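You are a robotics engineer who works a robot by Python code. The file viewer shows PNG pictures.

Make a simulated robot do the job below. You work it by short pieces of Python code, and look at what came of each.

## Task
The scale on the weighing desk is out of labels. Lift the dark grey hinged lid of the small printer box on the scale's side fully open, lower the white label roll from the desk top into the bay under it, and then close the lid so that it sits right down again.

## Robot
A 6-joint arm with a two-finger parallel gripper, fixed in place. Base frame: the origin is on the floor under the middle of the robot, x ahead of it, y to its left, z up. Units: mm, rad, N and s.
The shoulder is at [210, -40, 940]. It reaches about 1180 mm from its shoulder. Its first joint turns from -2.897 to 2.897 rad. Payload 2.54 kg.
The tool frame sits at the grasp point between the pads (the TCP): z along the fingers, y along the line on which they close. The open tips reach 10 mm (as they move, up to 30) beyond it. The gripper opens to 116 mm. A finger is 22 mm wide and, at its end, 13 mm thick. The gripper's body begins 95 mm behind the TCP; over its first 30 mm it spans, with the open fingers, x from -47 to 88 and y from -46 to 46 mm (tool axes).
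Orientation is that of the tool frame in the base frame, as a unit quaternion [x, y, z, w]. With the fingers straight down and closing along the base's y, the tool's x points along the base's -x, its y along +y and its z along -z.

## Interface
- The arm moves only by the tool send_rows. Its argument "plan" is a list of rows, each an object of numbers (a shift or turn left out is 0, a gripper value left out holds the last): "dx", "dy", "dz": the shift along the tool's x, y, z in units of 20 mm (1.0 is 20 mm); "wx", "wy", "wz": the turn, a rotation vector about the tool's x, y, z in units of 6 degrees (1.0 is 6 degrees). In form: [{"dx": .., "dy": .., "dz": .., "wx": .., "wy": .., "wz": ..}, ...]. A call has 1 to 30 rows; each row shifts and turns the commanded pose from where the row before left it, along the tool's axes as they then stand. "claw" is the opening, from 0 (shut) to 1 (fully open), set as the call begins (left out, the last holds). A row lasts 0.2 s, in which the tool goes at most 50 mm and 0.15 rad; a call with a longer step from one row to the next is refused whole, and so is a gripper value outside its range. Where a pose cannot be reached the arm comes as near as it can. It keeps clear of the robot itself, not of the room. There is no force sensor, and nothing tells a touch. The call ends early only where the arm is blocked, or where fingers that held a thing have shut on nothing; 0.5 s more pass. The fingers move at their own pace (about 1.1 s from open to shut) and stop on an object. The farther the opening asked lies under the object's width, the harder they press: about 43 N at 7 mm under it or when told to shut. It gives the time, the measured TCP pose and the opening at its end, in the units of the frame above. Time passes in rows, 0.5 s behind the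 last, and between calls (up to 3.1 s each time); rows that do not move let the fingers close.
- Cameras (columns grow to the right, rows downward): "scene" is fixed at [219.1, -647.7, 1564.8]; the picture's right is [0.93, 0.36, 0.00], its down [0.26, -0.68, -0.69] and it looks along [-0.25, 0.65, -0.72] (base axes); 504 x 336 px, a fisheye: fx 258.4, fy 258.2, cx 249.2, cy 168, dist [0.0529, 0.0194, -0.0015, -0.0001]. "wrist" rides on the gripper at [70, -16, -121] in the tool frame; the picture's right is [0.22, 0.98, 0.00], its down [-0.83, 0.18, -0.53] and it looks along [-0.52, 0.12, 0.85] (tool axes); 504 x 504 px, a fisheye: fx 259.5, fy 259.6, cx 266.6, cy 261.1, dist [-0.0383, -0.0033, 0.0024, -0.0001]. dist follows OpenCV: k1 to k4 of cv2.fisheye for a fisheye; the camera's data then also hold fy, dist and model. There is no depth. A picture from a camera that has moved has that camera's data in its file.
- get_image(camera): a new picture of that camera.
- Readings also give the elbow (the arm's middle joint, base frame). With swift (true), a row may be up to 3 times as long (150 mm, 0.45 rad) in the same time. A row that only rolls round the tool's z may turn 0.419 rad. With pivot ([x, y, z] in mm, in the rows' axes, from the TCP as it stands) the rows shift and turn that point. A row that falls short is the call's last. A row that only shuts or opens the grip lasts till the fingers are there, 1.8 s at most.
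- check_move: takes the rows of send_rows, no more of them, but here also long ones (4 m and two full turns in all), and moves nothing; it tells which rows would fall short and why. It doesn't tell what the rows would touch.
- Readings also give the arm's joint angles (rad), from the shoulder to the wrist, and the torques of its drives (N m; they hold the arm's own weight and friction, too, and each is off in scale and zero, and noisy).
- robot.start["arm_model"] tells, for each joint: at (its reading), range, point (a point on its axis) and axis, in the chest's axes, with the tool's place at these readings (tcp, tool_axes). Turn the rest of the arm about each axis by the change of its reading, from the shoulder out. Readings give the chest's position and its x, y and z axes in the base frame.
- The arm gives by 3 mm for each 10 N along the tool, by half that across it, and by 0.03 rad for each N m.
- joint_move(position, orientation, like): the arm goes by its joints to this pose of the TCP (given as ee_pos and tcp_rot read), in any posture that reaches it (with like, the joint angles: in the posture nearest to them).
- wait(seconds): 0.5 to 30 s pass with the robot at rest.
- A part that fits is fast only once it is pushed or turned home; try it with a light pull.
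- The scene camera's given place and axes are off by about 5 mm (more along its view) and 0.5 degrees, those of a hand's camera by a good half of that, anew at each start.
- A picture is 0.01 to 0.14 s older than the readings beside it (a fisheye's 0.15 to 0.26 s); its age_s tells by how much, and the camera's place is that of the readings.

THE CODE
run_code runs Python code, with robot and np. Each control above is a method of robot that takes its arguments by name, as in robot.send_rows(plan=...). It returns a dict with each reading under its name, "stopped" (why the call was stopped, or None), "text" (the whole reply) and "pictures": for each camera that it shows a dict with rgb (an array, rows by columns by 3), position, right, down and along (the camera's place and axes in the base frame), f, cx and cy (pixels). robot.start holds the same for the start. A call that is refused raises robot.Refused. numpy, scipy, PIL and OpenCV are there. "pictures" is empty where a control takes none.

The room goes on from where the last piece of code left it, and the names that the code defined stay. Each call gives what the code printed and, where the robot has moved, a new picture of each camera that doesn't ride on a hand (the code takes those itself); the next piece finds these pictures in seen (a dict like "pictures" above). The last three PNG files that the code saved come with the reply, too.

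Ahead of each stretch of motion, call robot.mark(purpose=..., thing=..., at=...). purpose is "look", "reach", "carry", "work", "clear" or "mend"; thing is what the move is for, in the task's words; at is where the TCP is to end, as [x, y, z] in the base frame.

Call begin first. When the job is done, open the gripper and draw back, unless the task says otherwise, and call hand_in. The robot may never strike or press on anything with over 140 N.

Request:
begin()

```text
The code runs in /workdir/runs/start0.
time: 0.0
ee_pos: [451.1, 146.8, 1247.4]
tcp_rot: [0.0, 1.0, 0.0, 0.0]
finger_gap: 116.1
joint angles: [-0.658, -0.38, 0.0, 1.213, 0.002, 1.569, 0.658]
joint torques: [0.13, -3.7, -1.04, -15.38, 0.32, -0.05, -0.04]
elbow: [78.3, -140.0, 1352.9]
chest position: [209.7, 0.0, 939.3]
chest axes: [[1.0, 0.0, -0.0002], [0.0, 1.0, 0.0], [0.0002, 0.0, 1.0]]
at 0 s; pictures: scene
```

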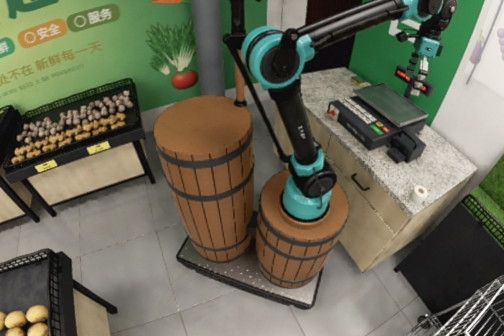

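```python
from PIL import Image
import cv2
print({k:v for k,v in robot.start.items() if k not in('pictures',)})
s=robot.get_image(camera='scene'); w=robot.get_image(camera='wrist')
for r in (s,w):
    for n,p in r['pictures'].items():
        print(n,{k:v for k,v in p.items() if k!='rgb'})
S0=s['pictures']['scene'];W0=w['pictures']['wrist']
Image.fromarray(S0['rgb']).crop((290,40,504,260)).resize((1070,1100),Image.BICUBIC).save('s.png')
Image.fromarray(W0['rgb']).resize((1008,1008),Image.BICUBIC).save('w.png')
```

```text
{'stopped': None, 'text': 'time: 0.0\nee_pos: [451.1, 146.8, 1247.4]\ntcp_rot: [0.0, 1.0, 0.0, 0.0]\nfinger_gap: 116.1\njoint angles: [-0.658, -0.38, 0.0, 1.213, 0.002, 1.569, 0.658]\njoint torques: [0.13, -3.7, -1.04, -15.38, 0.32, -0.05, -0.04]\nelbow: [78.3, -140.0, 1352.9]\nchest position: [209.7, 0.0, 939.3]\nchest axes: [[1.0, 0.0, -0.0002], [0.0, 1.0, 0.0], [0.0002, 0.0, 1.0]]', 'time': 0.0, 'ee_pos': [451.1, 146.8, 1247.4], 'tcp_rot': [0.0, 1.0, 0.0, 0.0], 'finger_gap': 116.1, 'joint angles': [-0.658, -0.38, 0.0, 1.213, 0.002, 1.569, 0.658], 'joint torques': [0.13, -3.7, -1.04, -15.38, 0.32, -0.05, -0.04], 'elbow': [78.3, -140.0, 1352.9], 'chest position': [209.7, 0.0, 939.3], 'chest axes': [[1.0, 0.0, -0.0002], [0.0, 1.0, 0.0], [0.0002, 0.0, 1.0]], 'arm_model': {'at': [-0.65834, -0.38048, 0.0, 1.21248, 0.00175, 1.56888, 0.65781], 'range': [[-2.86234, 2.86234], [-0.90757, 1.46608], [0.0, 0.0], [0.48869, 2.9147], [-2.86234, 2.86234], [-2.00713, 2.00713], [-3.00197, 3.00197]], 'point': [[-0.2, -40.0, -160.2], [-0.2, -40.0, -0.2], [-39.5, -70.3, 123.8], [-131.1, -141.1, 413.1], [161.3, 85.1, 551.7], [240.4, 146.3, 551.7], [240.4, 146.4, 486.7]], 'axis': [[0.0002, 0.0, -1.0], [0.0, 0.0, 0.0], [0.0, 0.0, 0.0], [0.0, 0.0, 0.0], [0.791, 0.6118, 0.0002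], [-0.6118, 0.791, 0.0016], [0.0006, 0.0025, -1.0]], 'slides': [False, False, False, False, False, False, False], 'tcp': [240.5, 146.9, 306.7], 'tool_axes': [[-1.0, -0.0005, -0.0006], [-0.0005, 1.0, 0.0025], [0.0006, 0.0025, -1.0]]}}
scene {'position': array([ 219.1, -647.7, 1564.8]), 'right': array([0.9341, 0.357 , 0.    ]), 'down': array([ 0.258 , -0.6751, -0.6912]), 'along': array([-0.2467,  0.6456, -0.7227]), 'f': 258.4, 'cx': 249.2, 'cy': 168.0, 'fy': 258.2, 'dist': array([ 0.0529,  0.0194, -0.0015, -0.0001]), 'model': 'fisheye', 'age_s': 0.249}
wrist {'position': array([ 381. ,  132.1, 1367.9]), 'right': array([-0.2149,  0.9766,  0.0035]), 'down': array([0.8257, 0.1798, 0.5346]), 'along': array([ 0.5216,  0.1178, -0.845 ]), 'f': 259.5, 'cx': 266.6, 'cy': 261.1, 'fy': 259.6, 'dist': array([-0.0383, -0.0033,  0.0024, -0.0001]), 'model': 'fisheye', 'age_s': 0.178}
at 0 s; pictures: s.png, w.png
```

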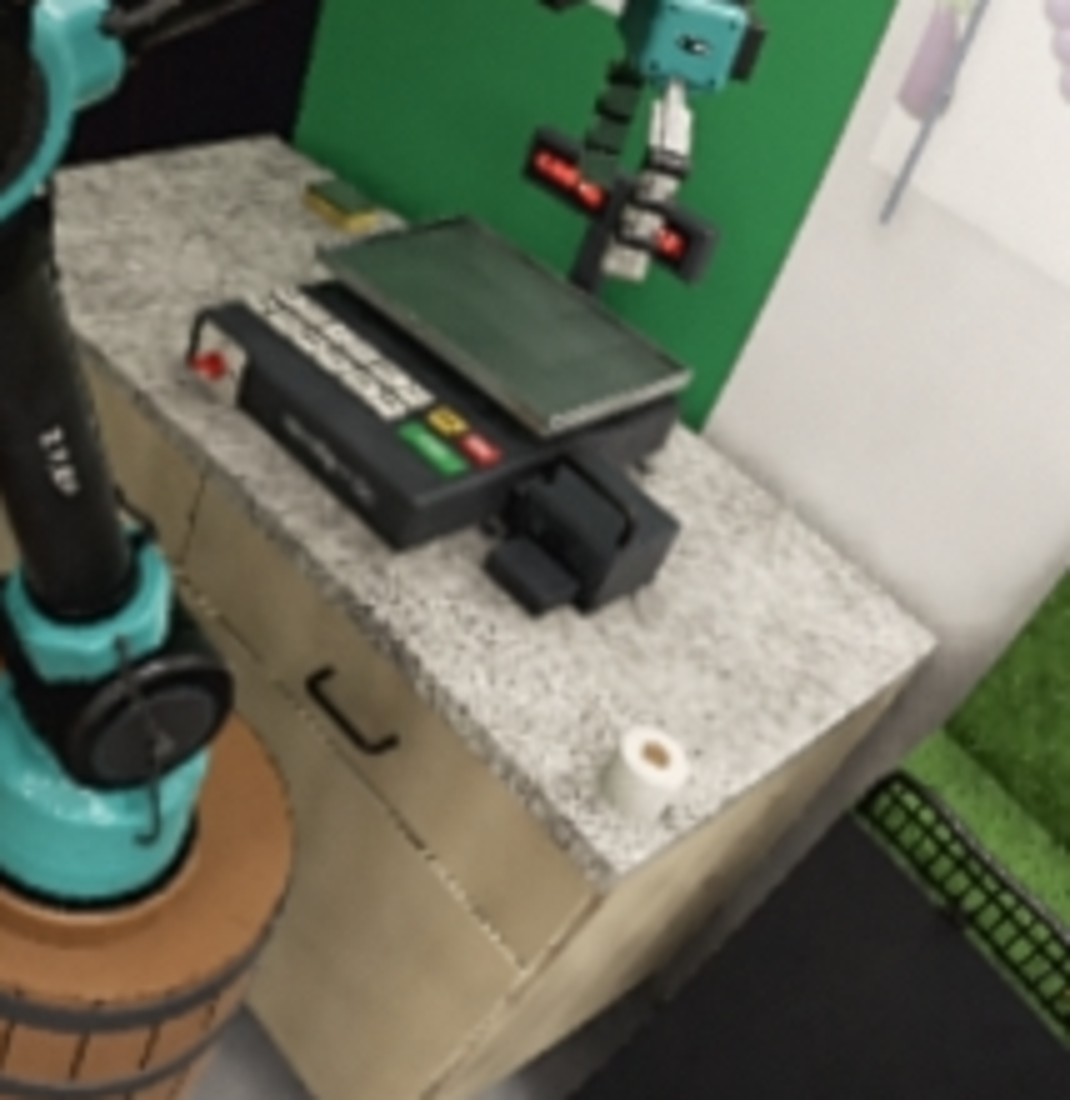

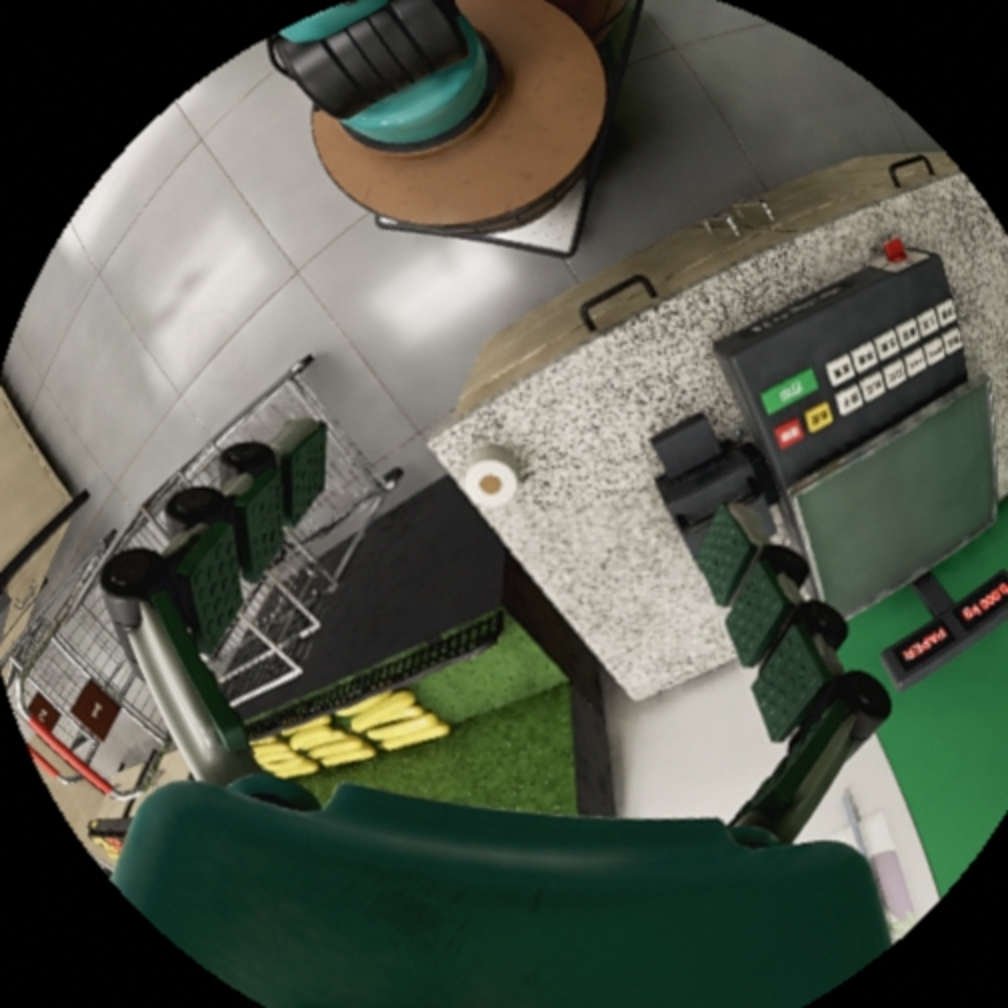

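```python
from scipy.spatial.transform import Rotation as R
from PIL import ImageDraw
def shot(cam,n=6):
    ps=[robot.get_image(camera=cam)['pictures'][cam] for _ in range(n)]
    p=dict(ps[-1]); p['rgb']=np.mean([q['rgb'].astype(float) for q in ps],0); 
    p['sd']=np.std([q['rgb'].astype(float) for q in ps],0).mean()
    return p
def K(p): return np.array([[p['f'],0,p['cx']],[0,p['fy'],p['cy']],[0,0,1.]])
def Rc(p):
    M=np.array([p['right'],p['down'],p['along']]).T
    u,_,vt=np.linalg.svd(M); return u@vt
def ray(p,uv):
    x=(uv[0]-p['cx'])/p['f']; y=(uv[1]-p['cy'])/p['fy']; td=np.hypot(x,y); t=td; k=p['dist']
    for i in range(30):
        t=td/(1+k[0]*t**2+k[1]*t**4+k[2]*t**6+k[3]*t**8)
    d=np.array([np.sin(t)*x/td,np.sin(t)*y/td,np.cos(t)])
    return Rc(p)@d
def proj(p,X):
    X=np.atleast_2d(np.array(X,float)); d=(X-p['position'])@Rc(p)
    r=np.hypot(d[:,0],d[:,1]); t=np.arctan2(r,d[:,2]);k=p['dist']
    td=t*(1+k[0]*t**2+k[1]*t**4+k[2]*t**6+k[3]*t**8)
    return np.stack([p['cx']+p['f']*td*d[:,0]/r,p['cy']+p['fy']*td*d[:,1]/r],1)
def tri(*obs):
    A=np.zeros((3,3));b=np.zeros(3)
    for p,uv in obs:
        d=ray(p,uv);M=np.eye(3)-np.outer(d,d);A+=M;b+=M@p['position']
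    X=np.linalg.solve(A,b)
    return X.round(1),[ (proj(p,X)[0]-uv).round(1) for p,uv in obs]
def onz(p,uv,z):
    d=ray(p,uv);return (p['position']+d*(z-p['position'][2])/d[2]).round(1)
def crop(p,box,name,sc=10,gam=1.0,pts=None,lines=None,tick=10):
    x0,y0,x1,y1=box
    a=np.clip(p['rgb'][y0:y1,x0:x1]/255.,0,1)**gam*255
    a=cv2.resize(a.astype(np.float32),None,fx=sc,fy=sc,interpolation=cv2.INTER_CUBIC)
    im=Image.fromarray(np.clip(a,0,255).astype(np.uint8)); d=ImageDraw.Draw(im)
    f=lambda u,v:((u-x0+.5)*sc,(v-y0+.5)*sc)
    for u in range(-(-x0//tick)*tick,x1,tick):
        X=f(u,0)[0]; d.line([X,0,X,8],fill='yellow'); d.text((X+2,8),str(u),fill='yellow')
    for v in range(-(-y0//tick)*tick,y1,tick):
        Y=f(0,v)[1]; d.line([0,Y,8,Y],fill='yellow'); d.text((10,Y-5),str(v),fill='yellow')
    if pts is not None:
        for u,v in proj(p,pts):
            X,Y=f(u,v); d.ellipse([X-3,Y-3,X+3,Y+3],outline='red')
    if lines is not None:
        for L in lines:
            L=np.array(L,float)
            P=np.concatenate([np.linspace(L[i],L[i+1],8) for i in range(len(L)-1)])
            d.line([f(u,v) for u,v in proj(p,P)],fill='cyan')
    im.save(name)
S0=shot('scene');W0=shot('wrist');print(S0['sd'],W0['sd'])
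crop(S0,(375,115,445,175),'s.png',15,0.55)
crop(W0,(315,195,405,295),'w.png',10,0.55)
```

```text
0.6839645337356354 3.608675421888338
at 0 s; pictures: s.png, w.png
```

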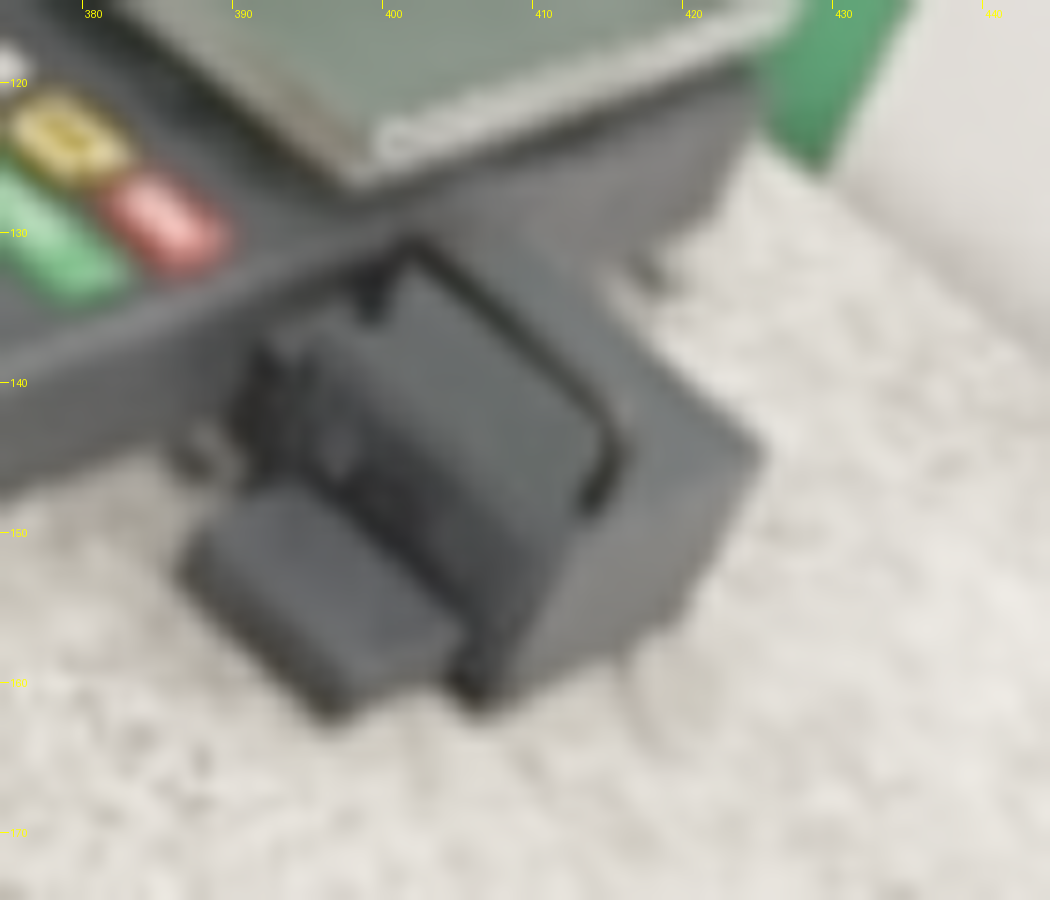

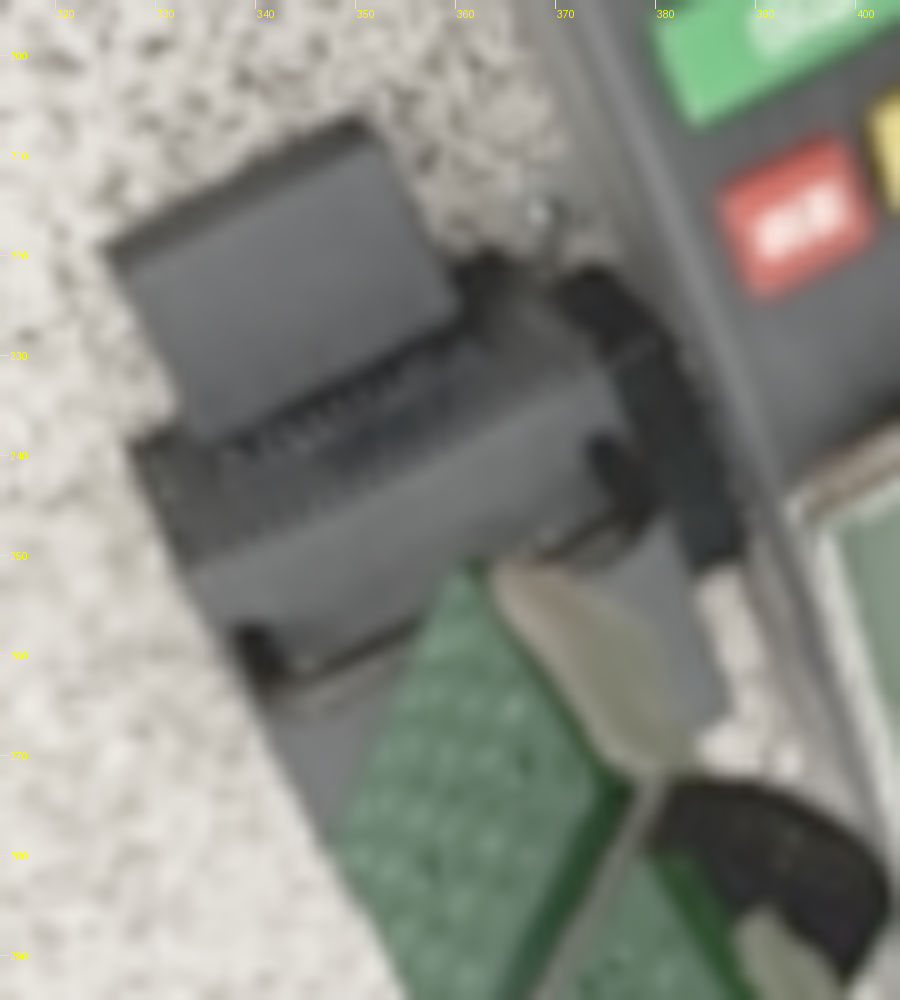

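```python
crop(S0,(400,175,445,225),'s.png',18,1.3)
crop(W0,(205,205,275,265),'w.png',14,1.3)
for n,a,b in [('red key',(385.3,129.3),(394,216.2)),('foot near',(414,148.3),(339.5,258)),('foot far',(399.2,135.3),(374.5,239)),
 ('bar near',(415.6,143.5),(342.8,265)),('bar far',(402,131),(378.5,247)),('tray front near',(396.7,160.3),(326,221)),('tray front far',(387.5,150.5),(352,208)),
 ('lid front near',(410.5,151),(333,252.5)),('lid back far',(409.5,129.5),(388,266)),('box base near',(407,162.5),(327,238.5)),('plate corner',(399.5,124.5),(396,247)),('desk corner',(411.5,216),(214,220)),('desk back',(477,167.5),(317,350)),('roll',(420.7,190.5),(245,241.7))]:
    print(n,*tri((S0,a),(W0,b)))
```

```text
red key [509.1 464.3 859.5] [array([0.6, 0.1]), array([ 0.6, -1.2])]
foot near [646.4 368.  864. ] [array([ 0.1, -0. ]), array([ 0.1, -0.3])]
foot far [575.2 432.7 868.4] [array([0.4, 0. ]), array([ 0.3, -0.7])]
bar near [644.5 368.8 892.6] [array([ 0.6, -0.1]), array([ 0.3, -1.3])]
bar far [580.4 435.3 894.7] [array([0.5, 0. ]), array([ 0.4, -1. ])]
tray front near [584.6 327.1 800.4] [array([0.8, 0.1]), array([ 0.5, -1.4])]
tray front far [537.4 380.2 800.6] [array([0.3, 0.1]), array([ 0.3, -0.6])]
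lid front near [633.3 348.6 859.1] [array([ 1.1, -0. ]), array([ 0.6, -2.1])]
lid back far [632.7 498.  876.4] [array([ 0.3, -0. ]), array([ 0.2, -0.5])]
box base near [641.2 350.6 785.3] [array([-0.2, -0. ]), array([-0.1,  0.4])]
plate corner [567.9 476.8 900.5] [array([0.3, 0. ]), array([ 0.3, -0.7])]
desk corner [661.7  57.5 757.2] [array([0.5, 0. ]), array([ 0.2, -0.8])]
desk back [1075.   475.   790.4] [array([-0.3,  0.2]), array([-0. ,  0.5])]
roll [674.  146.  824.8] [array([-0.,  0.]), array([-0.,  0.])]
at 0 s; pictures: s.png, w.png
```

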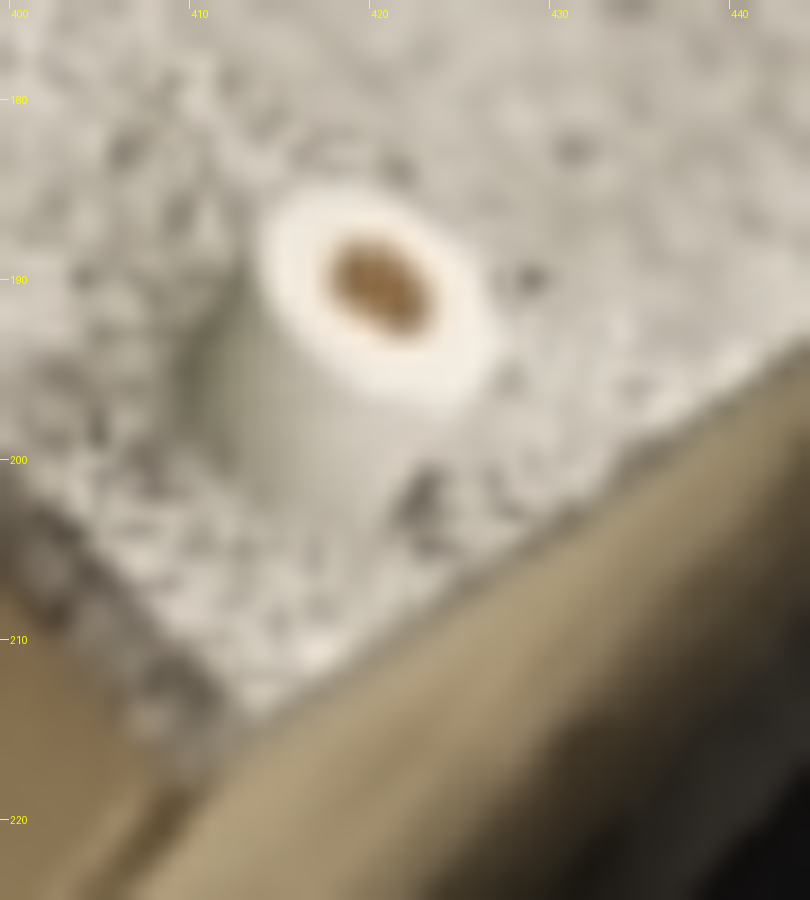

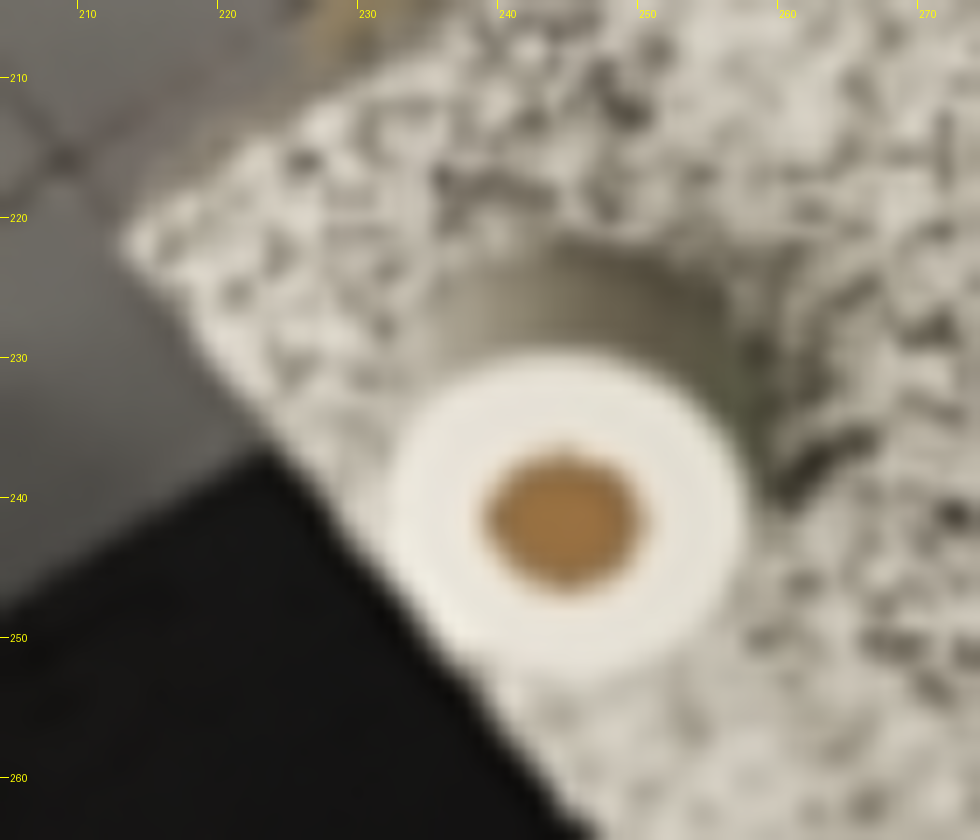

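```python
crop(S0,(385,55,445,110),'s.png',15,0.6)
crop(W0,(425,270,504,355),'w.png',11,0.6)
ang=np.radians(44); U=np.array([np.cos(ang),np.sin(ang),0]);V=np.array([-np.sin(ang),np.cos(ang),0]);Z=np.array([0,0,1.])
O=np.array([612,402,0.])
def loc(X): X=np.array(X)-O; return np.array([X@U,X@V,X@Z]).round(1)
def wor(u,v,z): return O+u*U+v*V+z*Z
def Rt(tilt,yaw=0):
    # tilt>0: the hand's body leans to the back (+U)
    z=-Z; x=R.from_rotvec(Z*np.radians(yaw)).apply(V); y=np.cross(z,x)
    return R.from_rotvec(V*np.radians(tilt))*R.from_matrix(np.array([x,y,z]).T)
last=robot.start
def cur(): return np.array(last['ee_pos'],float),R.from_quat(last['tcp_rot'])
def rows_from(poses,start=None):
    p,r=start or cur(); rows=[]
    for q,s in poses:
        d=r.inv().apply(q-p)/20; w=np.degrees((r.inv()*s).as_rotvec())/6
        rows.append(dict(dx=float(d[0]),dy=float(d[1]),dz=float(d[2]),wx=float(w[0]),wy=float(w[1]),wz=float(w[2]))); p,r=q,s
    return rows
for n,a,b in [('disp top near',(433,86),(449,345)),('plate back near',(427.5,114),(416,311)),('disp text',(424,87.5),(456,326))]:
    X,e=tri((S0,a),(W0,b));print(n,X,loc(X),e)
print(Rt(30).as_matrix())
print(robot.check_move(plan=rows_from([(wor(0,0,1000),Rt(0)),(wor(0,0,910),Rt(0)),(wor(60,0,970),Rt(20)),(wor(135,0,960),Rt(45))]))['text'])
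```

```text
disp top near [ 715.9  677.2 1061.6] [ 265.9  125.8 1061.6] [array([ 0.1, -0. ]), array([-0. , -0.2])]
plate back near [741.1 650.9 908.5] [265.8  89.4 908.5] [array([-0.4,  0.1]), array([-0.1,  0.7])]
disp text [ 678.7  694.7 1031.1] [ 251.3  164.2 1031.1] [array([-0.2,  0.1]), array([-0. ,  0.4])]
[[-6.94658370e-01  6.22966541e-01 -3.59669900e-01]
 [ 7.19339800e-01  6.01591796e-01 -3.47329185e-01]
 [-5.55111512e-17 -5.00000000e-01 -8.66025404e-01]]
would fall short: row 4 (row 4: joint 5 at its end (1 is at the shoulder); short by 58.0 mm and 0.349 rad; no clear posture reaches the last pose from here; it does with the tool turned by [0.454, -0.087, -0.262] rad about the base axes)
at 0 s; pictures: scene, s.png, w.png
```

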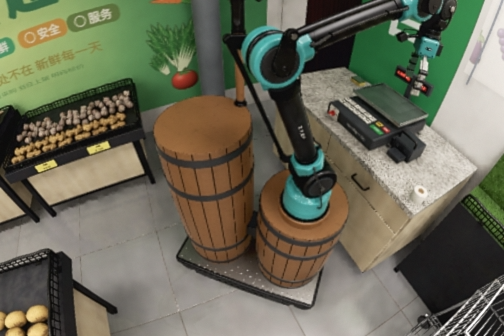

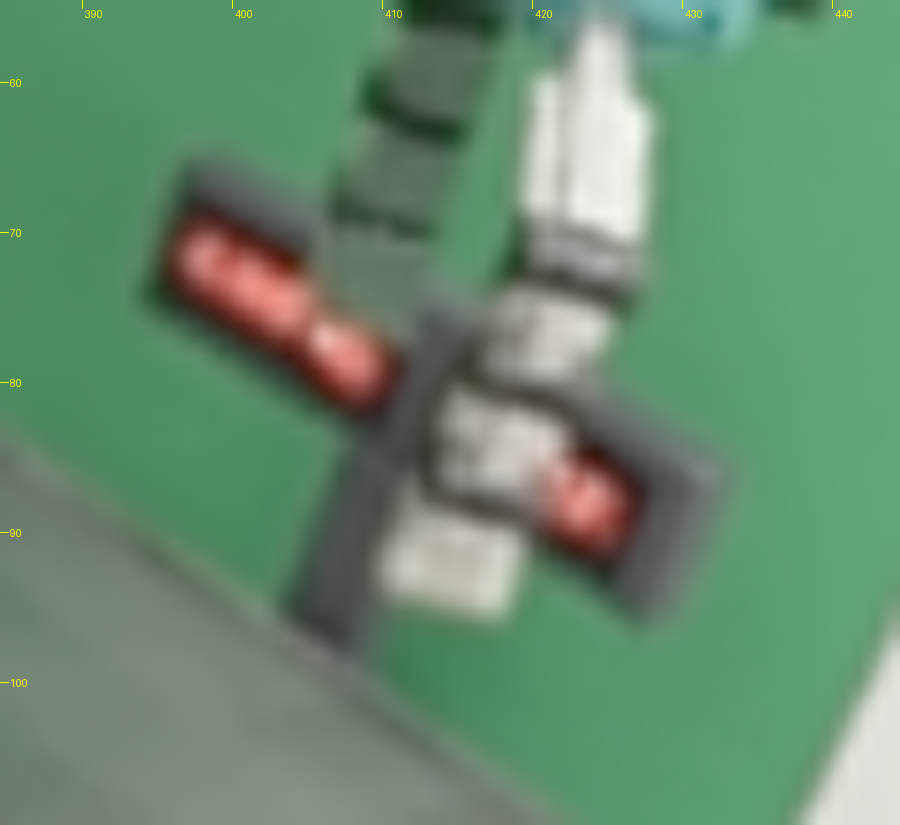

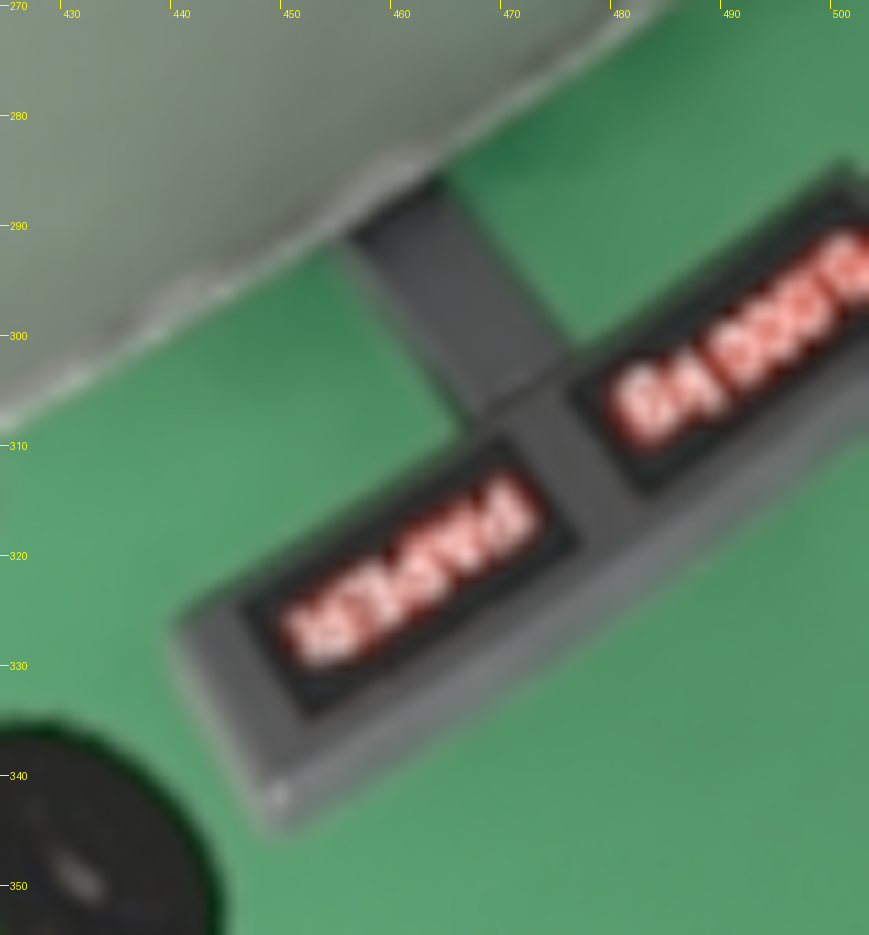

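```python
from scipy.spatial.transform import Slerp
from scipy.interpolate import CubicSpline, PchipInterpolator
def path(wps,step=35,rstep=0.11,nmin=3,start=None):
    wps=[start or cur()]+list(wps)
    P=np.array([w[0] for w in wps]);Rs=R.concatenate([w[1] for w in wps])
    c=np.array([max(np.linalg.norm(P[i+1]-P[i])/step,(Rs[i].inv()*Rs[i+1]).magnitude()/rstep,1e-3) for i in range(len(P)-1)])
    s=np.r_[0,np.cumsum(c)]; f=PchipInterpolator(s,P); g=Slerp(s,Rs)
    n=max(nmin,int(np.ceil(s[-1]))+2)
    v=np.array([min(1,(i+1)/3,(n-i)/3) for i in range(n)]); t=np.minimum(np.cumsum(v)/v.sum()*s[-1],s[-1])
    return [(f(x),g(x)) for x in t]
def show():
    p,r=cur(); z=r.as_matrix()[:,2]
    print('t',last['time'],'stop',last['stopped'],'pos',p,'loc',loc(p),'tilt',round(np.degrees(np.arctan2(-z@U,-z[2])),1),'gap',last['finger_gap'],'\n q',last['joint angles'],'tau',last['joint torques'])
def send(poses,claw=None):
    global last
    kw={} if claw is None else dict(claw=claw/116.)
    last=robot.send_rows(plan=rows_from(poses),**kw); show(); return last
def go(wps,claw=None,**k): return send(path(wps,**k),claw)
for t in (20,25,30):
    print(t,robot.check_move(plan=rows_from([(wor(0,0,1000),Rt(0)),(wor(135,0,960),Rt(t))]))['text'])
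r=Rt(-15); p=wor(0,0,894)-r.apply([0,0,100])
robot.mark(purpose='reach',thing='printer lid handle',at=list(p))
go([(p,r)],claw=40)
print(last['text'])
W1=shot('wrist');S1=shot('scene')
crop(W1,(0,0,504,504),'w.png',2,0.7,tick=50)
```

```text
20 every row is in reach
25 every row is in reach
30 would fall short: row 2 (row 2: joint 5 at its end (1 is at the shoulder); short by 12.0 mm and 0.087 rad; no clear posture reaches the last pose from here; it does with the tool turned by [0.244, -0.017, -0.087] rad about the base axes)
t 3.1 stop None pos [591.9 384.3 989.4] loc [-26.8   1.2 989.4] tilt -14.8 gap 40.1 
 q [-0.843, 0.101, 0.0, 1.979, -0.016, 1.311, 1.649] tau [-0.65, -18.69, -0.3, -15.55, 0.31, -0.69, -0.06]
time: 3.1
ee_pos: [591.9, 384.3, 989.4]
tcp_rot: [0.389, 0.912, 0.119, 0.049]
finger_gap: 40.1
joint angles: [-0.843, 0.101, 0.0, 1.979, -0.016, 1.311, 1.649]
joint torques: [-0.65, -18.69, -0.3, -15.55, 0.31, -0.69, -0.06]
elbow: [240.5, -7.2, 1384.3]
joints allow a turn about the tool's z of: [1.222, -4.538]
chest position: [209.8, 0.3, 939.3]
chest axes: [[1.0, 0.0, -0.0003], [0.0, 1.0, -0.0003], [0.0003, 0.0003, 1.0]]
at 3 s; pictures: scene, w.png
```

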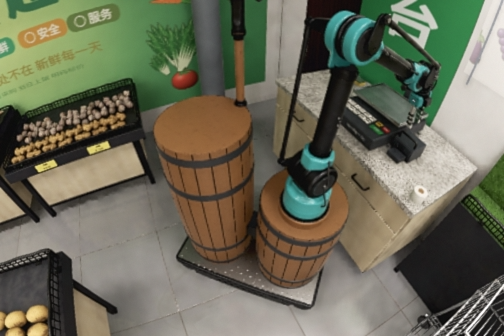

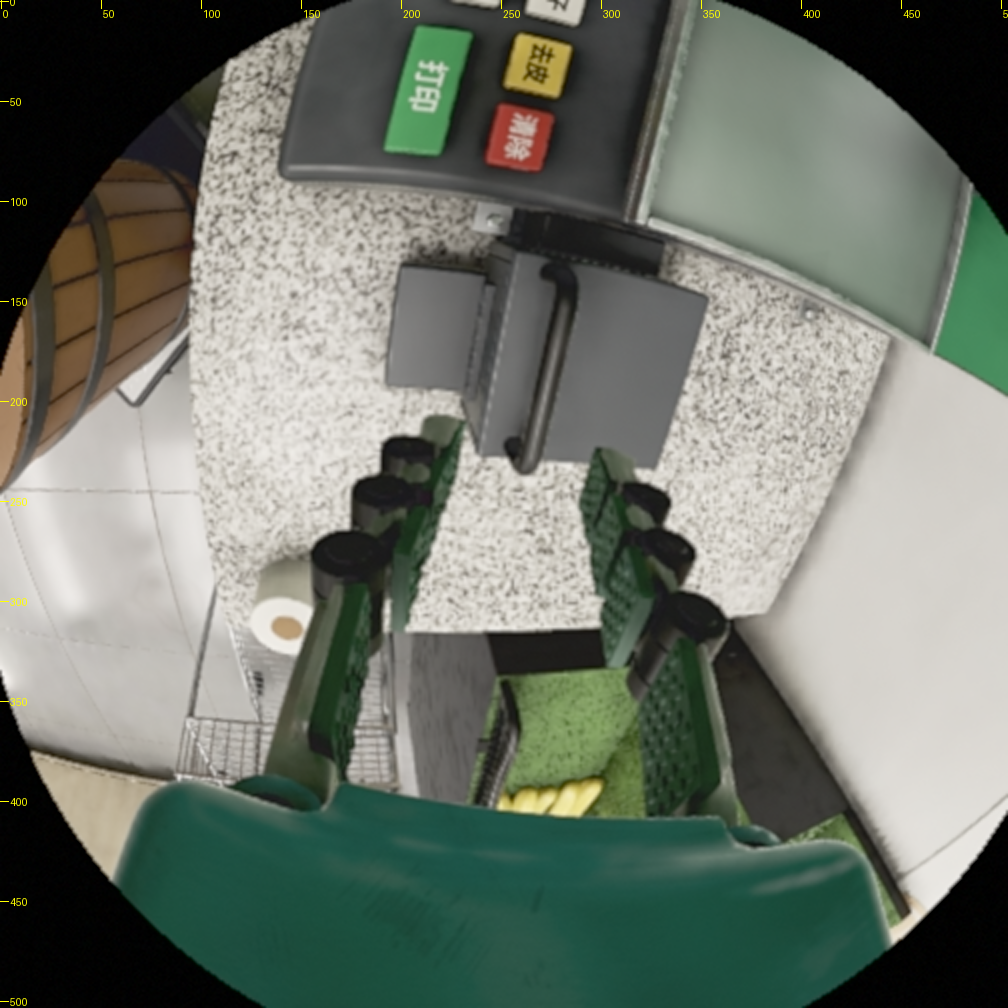

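```python
crop(W1,(185,95,365,275),'w.png',6,0.6)
crop(S1,(375,90,445,175),'s.png',12,0.55)
crop(W0,(130,195,200,295),'w2.png',10,0.6)
```

```text
at 3 s; pictures: w.png, s.png, w2.png
```

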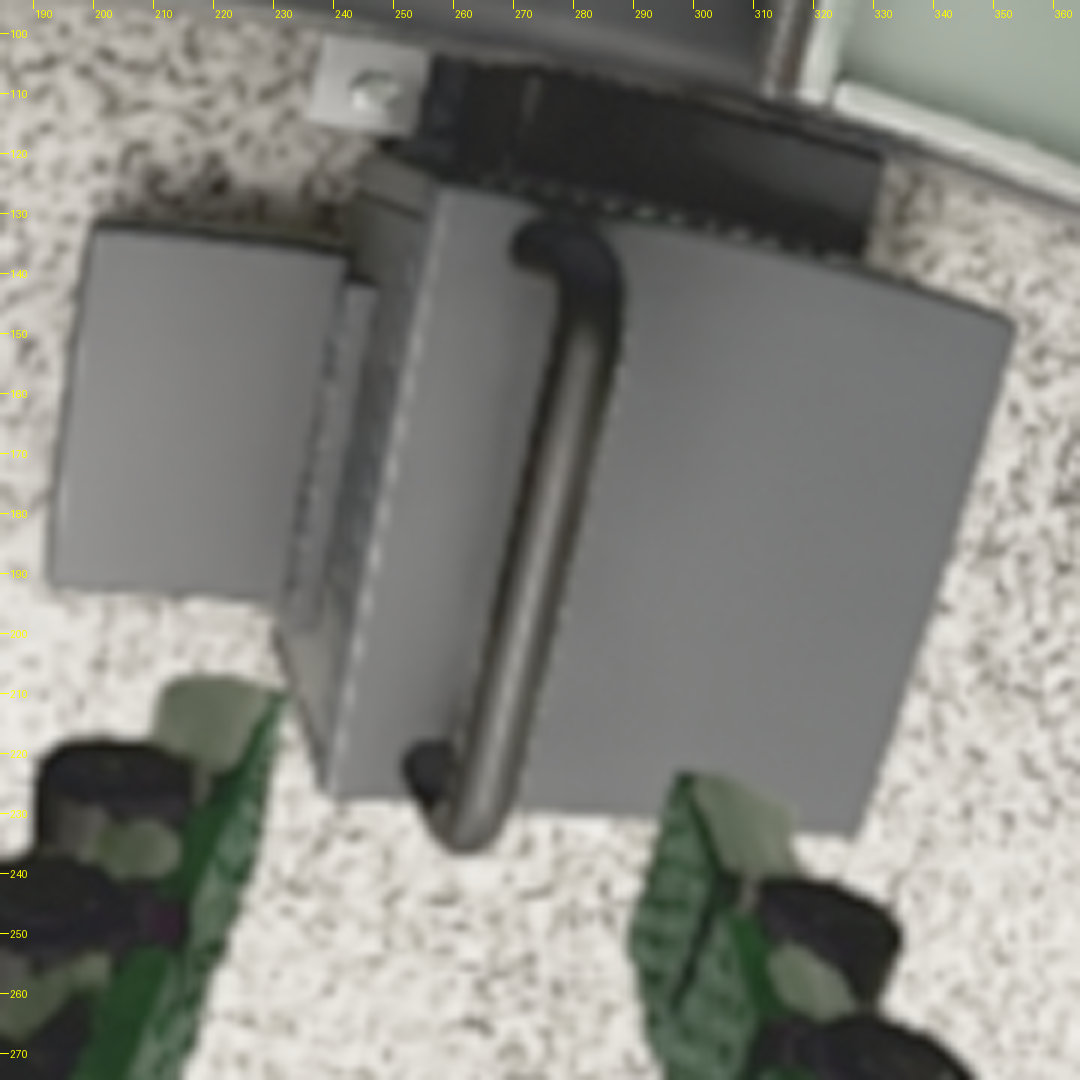

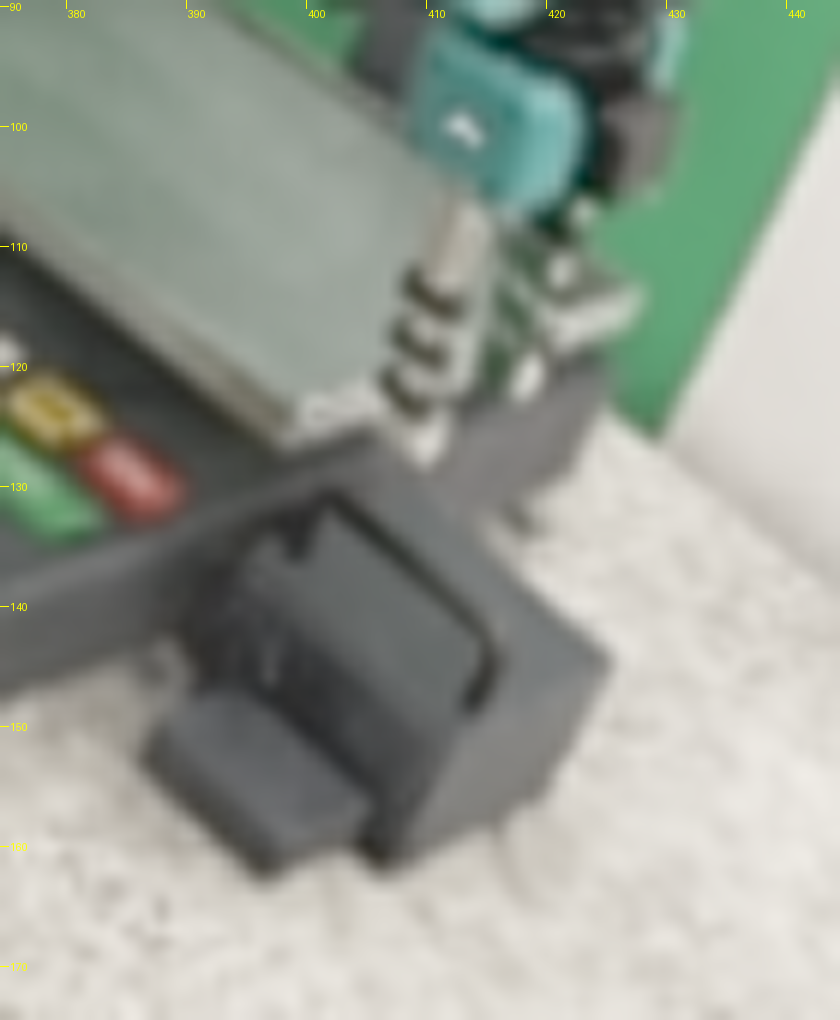

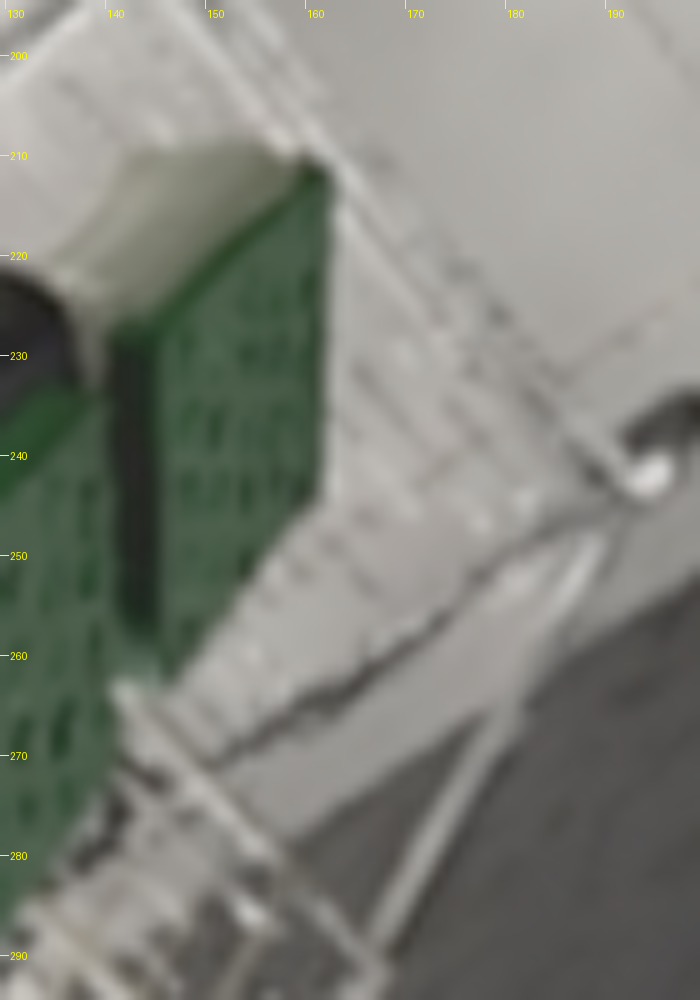

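```python
T1=cur(); T0=(np.array(robot.start['ee_pos']),R.from_quat(robot.start['tcp_rot']))
obs={'red':[(S0,(385.3,129.3)),(W0,(394,216.2)),(W1,(260,68.5))],
'foot near':[(S0,(414,148.3)),(W0,(339.5,258)),(W1,(256,221.5))],
'foot far':[(S0,(399.2,135.3)),(W0,(374.5,239)),(W1,(274,135))],
'bar near':[(S0,(415.6,143.5)),(W0,(342.8,264.5)),(W1,(262,232))],
'bar far':[(S0,(402,131)),(W0,(378.5,247)),(W1,(283,140))],
'tray fn':[(S0,(396.7,160.3)),(W0,(326,221)),(W1,(192.5,192))],
'tray ff':[(S0,(387.5,150.5)),(W0,(352,208)),(W1,(200,132.5))],
'lid fn':[(S0,(411,151)),(W0,(333,252.5)),(W1,(240,227.5))],
'lid ff':[(W0,(374.5,231)),(W1,(258,125.5))],
'lid bf':[(W0,(388,266)),(W1,(353.5,148))],
'lid bn':[(S0,(425.5,144.7)),(W1,(327,234))],
'bolt':[(W0,(368.5,215.7)),(W1,(246.5,109.5))],
'roll':[(S0,(420.7,190.5)),(W0,(244.8,241.8)),(W1,(143,314))],
'desk back':[(S0,(477,167.5)),(W0,(317,350)),(W1,(383,306))]}
for n,o in obs.items():
    X,e=tri(*o); print(n,loc(X),e, [loc(tri(o[i],o[j])[0]) for i,j in ((0,2),(1,2))] if len(o)==3 else '')
def intool(p,T,uv,ax,val):
    c=T[1].inv().apply(p['position']-T[0]); d=T[1].inv().apply(ray(p,uv)); return (c+d*(val-c[ax])/d[ax]).round(1)
for uv in [(162.5,211.5),(162,243),(145,228),(146,262)]: print('open L',intool(W0,T0,uv,1,-58))
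for uv in [(360,250.5),(347.5,279),(375,274)]: print('open R',intool(W0,T0,uv,1,58))
for uv in [(232,210),(297,223)]: print('40',intool(W1,T1,uv,0,11))
for uv in [(227.5,240),(289.5,252)]: print('40',intool(W1,T1,uv,0,-11))
for uv in [(210,215),(190,225),(317,232),(335,250)]: print('40 out',intool(W1,T1,uv,0,11))
print(T1[1].inv().apply(W1['position']-T1[0]),T0[1].inv().apply(W0['position']-T0[0]))
```

```text
red [-25.6 119.1 854.7] [array([0.6, 0.4]), array([ 1.3, -0.7]), array([-1.3,  0.1])] [array([-25.1, 121.3, 854.1]), array([-23.2, 118.3, 851. ])]
foot near [  7.5 -44.6 855.8] [array([-0.3,  0.5]), array([ 1.6, -0.8]), array([0.9, 4.4])] [array([  7.7, -42.1, 856.1]), array([ 11.6, -47.3, 844.9])]
foot far [  2.1  52.3 861. ] [array([0.1, 0.3]), array([ 1.7, -0.6]), array([-0.8,  3.3])] [array([  2.8,  54.9, 861. ]), array([  7.5,  52.1, 849.4])]
bar near [  6.8 -42.6 884. ] [array([0.1, 0.5]), array([ 1.9, -1.5]), array([0.8, 4.6])] [array([  6.5, -39.3, 884. ]), array([ 12.1, -46.2, 873.2])]
bar far [  4.1  50.1 889.8] [array([0. , 0.2]), array([ 1.6, -1.6]), array([1.1, 5.6])] [array([  3.7,  52.8, 889.1]), array([  6.8,  50. , 884.3])]
tray fn [-65.8 -33.4 794.4] [array([0.8, 0.5]), array([ 1.5, -0.7]), array([-1.7, -0.1])] [array([-65.3, -31.1, 794.5]), array([-62.8, -36.8, 786.8])]
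tray ff [-64.9  39.  795.6] [array([0.1, 0.2]), array([ 1.3, -0.6]), array([-0.4,  2. ])] [array([-64.5,  41. , 795.6]), array([-63.5,  38.5, 790. ])]
lid fn [-11.8 -51.6 851.1] [array([0.9, 0.5]), array([ 2.1, -1. ]), array([-2.1,  0.8])] [array([-11.3, -48.3, 851.4]), array([ -5.9, -56.8, 840.1])]
lid ff [-10.5  59.4 846.9] [array([ 0.5, -0.8]), array([0.6, 2.1])] 
lid bf [105.7  61.  846.6] [array([ 0.3, -1.3]), array([1.8, 2.6])] 
lid bn [100.6 -48.9 854.7] [array([-0.4,  0.1]), array([1. , 1.3])] 
bolt [-11.   74.1 770. ] [array([ 0.8, -0.9]), array([0.4, 2.3])] 
roll [-130.7 -226.   818.9] [array([-0.5,  0.5]), array([ 1.4, -0.7]), array([0.8, 3.1])] [array([-129.8, -223.6,  818.5]), array([-130.9, -229.7,  812.1])]
desk back [ 399.1 -268.5  776.8] [array([-0.6,  1. ]), array([ 1.3, -0.3]), array([1. , 2.5])] [array([ 400.8, -266.1,  776.1]), array([ 422.3, -281.6,  755.8])]
open L [ 14.  -58.    0.3]
open L [ -5.6 -58.    1. ]
open L [ 15.6 -58.  -23.2]
open L [ -2.8 -58.  -23.2]
open R [ 8.8 58.  10.8]
open R [-13.   58.   10.4]
open R [  9.7  58.  -15.6]
40 [ 11.  -24.3  27.1]
40 [11.  16.5 27.3]
40 [-11. -24.  29.]
40 [-11.   17.7  28.8]
40 out [ 11.  -35.3  13.8]
40 out [ 11.  -42.6  -2.9]
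40 out [11.  28.5 20.1]
40 out [11.  35.7  0.9]
[  69.92645357  -16.02196869 -119.7332352 ] [  70.1  -14.7 -120.5]
at 3 s; pictures: none, as the robot has not moved
```

```python
from scipy.optimize import least_squares
def adj(p,d):
    q=dict(p); M=Rc(p); q['position']=p['position']+M@d[:3]; M=M@R.from_rotvec(d[3:]).as_matrix()
    q['right'],q['down'],q['along']=M.T; return q
WT=dict(W0); WT.update(position=np.array([70,-15.6,-120.5]))
M=(R.concatenate([T0[1].inv()*R.from_matrix(Rc(W0)),T1[1].inv()*R.from_matrix(Rc(W1))])).mean().as_matrix(); WT['right'],WT['down'],WT['along']=M.T; print(M.T)
views={'S':S0,'W0':W0,'W1':W1}
nm={id(S0):'S',id(W0):'W0',id(W1):'W1'}
OB={n:[(nm[id(p)],uv) for p,uv in o] for n,o in obs.items()}
def model(b):
    cx,cy,a,zt,D,Wd,hu,hw,hz=b
    u=np.array([np.cos(a),np.sin(a),0]);v=np.array([-np.sin(a),np.cos(a),0]);c=np.array([cx,cy,zt])
    return {'lid fn':c-u*D/2-v*Wd/2,'lid ff':c-u*D/2+v*Wd/2,'lid bn':c+u*D/2-v*Wd/2,'lid bf':c+u*D/2+v*Wd/2,
     'foot near':c+u*hu-v*hw,'foot far':c+u*hu+v*hw,'bar near':c+u*hu-v*(hw-2)+Z*hz,'bar far':c+u*hu+v*(hw-2)+Z*hz}
b0=np.r_[wor(48,4,0)[:2],ang,850,115,112,-40,48,28]
fing=[((162.5,211.5),10.5,-58,0),((162,243),-10.5,-58,0),((360,250.5),10.5,58,0),((347.5,279),-10.5,58,0),((232,210),10.5,-20,1),((297,223),10.5,20,1),((227.5,240),-10.5,-20,1),((289.5,252),-10.5,20,1)]
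def BA(verbose=True):
    free=[n for n in OB if n not in model(b0)]; ws=[k for k in views if k!='S']
    x0=np.r_[np.zeros(12),b0,10,28,np.zeros(6*len(ws)),np.concatenate([tri(*[(views[k],uv) for k,uv in OB[n]])[0] for n in free])]
    def unpack(x):
        vs={'S':adj(views['S'],x[:6])}
        for i,k in enumerate(ws): vs[k]=adj(views[k],x[6:12]+x[23+6*i:29+6*i])
        P=model(x[12:21]); o=23+6*len(ws)
        for i,n in enumerate(free):P[n]=x[o+3*i:o+3*i+3]
        return vs,P
    def res(x):
        vs,P=unpack(x); r=[x[:3]/5,x[3:6]/0.008,x[6:9]/3,x[9:12]/0.005,[(x[21]-10)/1.5]]
        for i in range(len(ws)): r+= [x[23+6*i:26+6*i]/1.0,x[26+6*i:29+6*i]/0.003]
        for n,o in OB.items():
            for k,uv in o: r.append((proj(vs[k],P[n])[0]-uv)/(1.5 if n[:3] in('bar','foo','des') else 0.6))
        wt=adj(WT,x[6:12])
        for uv,a,b,i in fing: r.append((proj(wt,[a,b,x[21+i]])[0]-uv)/1.5)
        return np.concatenate(r)
    s=least_squares(res,x0,x_scale='jac'); x=s.x; vs,P=unpack(x)
    print('cost',s.cost,'scene',x[:6].round(3),'wrist',x[6:12].round(3),'tips',x[21:23].round(1)); print('box',x[12:21].round(2),np.degrees(x[14]))
    if verbose:
        for n in P: print(n,loc(P[n]),[(proj(vs[k],P[n])[0]-uv).round(1) for k,uv in OB[n]])
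    return x,vs,P
xb,vs,P=BA()
```

```text
[[ 0.21556216  0.97648712 -0.00241949]
 [-0.82618421  0.18106047 -0.53351359]
 [-0.52053108  0.11700429  0.84578803]]
cost 16.48407859882699 scene [ 2.930e-01  1.663e+00  5.850e-01 -3.000e-03  1.000e-03  6.000e-03] wrist [ 2.892e+00  4.000e-03  2.638e+00  2.000e-03  1.000e-03 -3.000e-03] tips [ 9.4 28.2]
box [ 6.4638e+02  4.4114e+02  7.9000e-01  8.4145e+02  1.1533e+02  1.1557e+02
 -3.9040e+01  5.0210e+01  3.0000e+01] 45.03811042000354
lid fn [ -4.7 -54.5 841.5] [array([ 1.1, -0.1]), array([0.2, 0.8]), array([-0.9, -0.3])]
lid ff [ -6.8  61.  841.5] [array([0.1, 0.2]), array([ 0.3, -0.1])]
lid bn [110.6 -52.5 841.5] [array([-0.2, -0. ]), array([ 0.2, -0.3])]
lid bf [108.5  63.1 841.5] [array([-0.2, -0.7]), array([0.1, 0.1])]
foot near [ 13.8 -46.6 841.5] [array([-0.8,  0.5]), array([-0.5, -0.5]), array([0.1, 0.7])]
foot far [ 12.   53.8 841.5] [array([-0.7,  0.7]), array([-0. , -0.4]), array([0.4, 0.4])]
bar near [ 13.8 -44.6 871.5] [array([-0.1,  0.3]), array([-0.1, -0.7]), array([0.7, 1. ])]
bar far [ 12.   51.8 871.5] [array([-1. ,  0.5]), array([-0.4, -2.1]), array([0.1, 1.4])]
red [-18.5 121.5 841. ] [array([-0.1,  0. ]), array([0., 0.]), array([-0.,  0.])]
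tray fn [-60.1 -36.4 783.6] [array([0.9, 0.1]), array([-0.4,  0.8]), array([-0.4, -0.6])]
tray ff [-60.8  39.7 783.8] [array([-0.5, -0.2]), array([ 0. , -0.1]), array([0.1, 0.2])]
bolt [ -7.4  76.5 761.7] [array([ 0.3, -0.3]), array([0. , 0.2])]
roll [-128.1 -228.7  809.8] [array([-0.7, -0.1]), array([-0.1, -0.4]), array([0.4, 0.4])]
desk back [ 414.6 -273.1  760.9] [array([-0.5,  0.4]), array([0.1, 0.2]), array([0.1, 0.2])]
at 3 s; pictures: none, as the robot has not moved
```

```python
ang=xb[14]; U=np.array([np.cos(ang),np.sin(ang),0]);V=np.array([-np.sin(ang),np.cos(ang),0])
bar=(P['bar near']+P['bar far'])/2; O=np.r_[bar[:2],0]; print(bar)
r=Rt(-15); p=bar-r.apply([0,0,48])
robot.mark(purpose='reach',thing='printer lid handle',at=list(bar-r.apply([0,0,16])))
go([(p,r)]); print(loc(p))
W2=shot('wrist');S2=shot('scene');T2=cur()
crop(W2,(170,70,410,290),'w.png',5,0.6)
crop(S2,(375,100,445,175),'s.png',12,0.55)
crop(W2,(0,0,504,504),'w2.png',2,0.7,tick=50)
q=adj(W2,xb[6:12])
for n in P: print(n,proj(q,P[n]).round(1))
```

```text
[618.79219845 413.51897201 871.45332882]
t 4.5 stop None pos [611.  405.5 919.6] loc [-1.120e+01 -2.000e-01  9.196e+02] tilt -15.4 gap 40.1 
 q [-0.843, 0.237, 0.0, 2.152, -0.014, 1.302, 1.632] tau [-0.19, -23.86, -0.63, -14.81, 0.4, -0.55, -0.13]
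[-12.4   0.  917.8]
lid fn [[217.2 262.8]]
lid ff [[240.3 128.9]]
lid bn [[329.1 266.4]]
lid bf [[367.4 159.8]]
foot near [[239.  256.4]]
foot far [[262.7 142.6]]
bar near [[246.  275.1]]
bar far [[273.7 152.3]]
red [[243.6  50.7]]
tray fn [[161.6 213. ]]
tray ff [[168.8 138.9]]
bolt [[229.9 108. ]]
roll [[117.  348.9]]
desk back [[385.1 328.5]]
at 4 s; pictures: scene, w.png, s.png, w2.png
```

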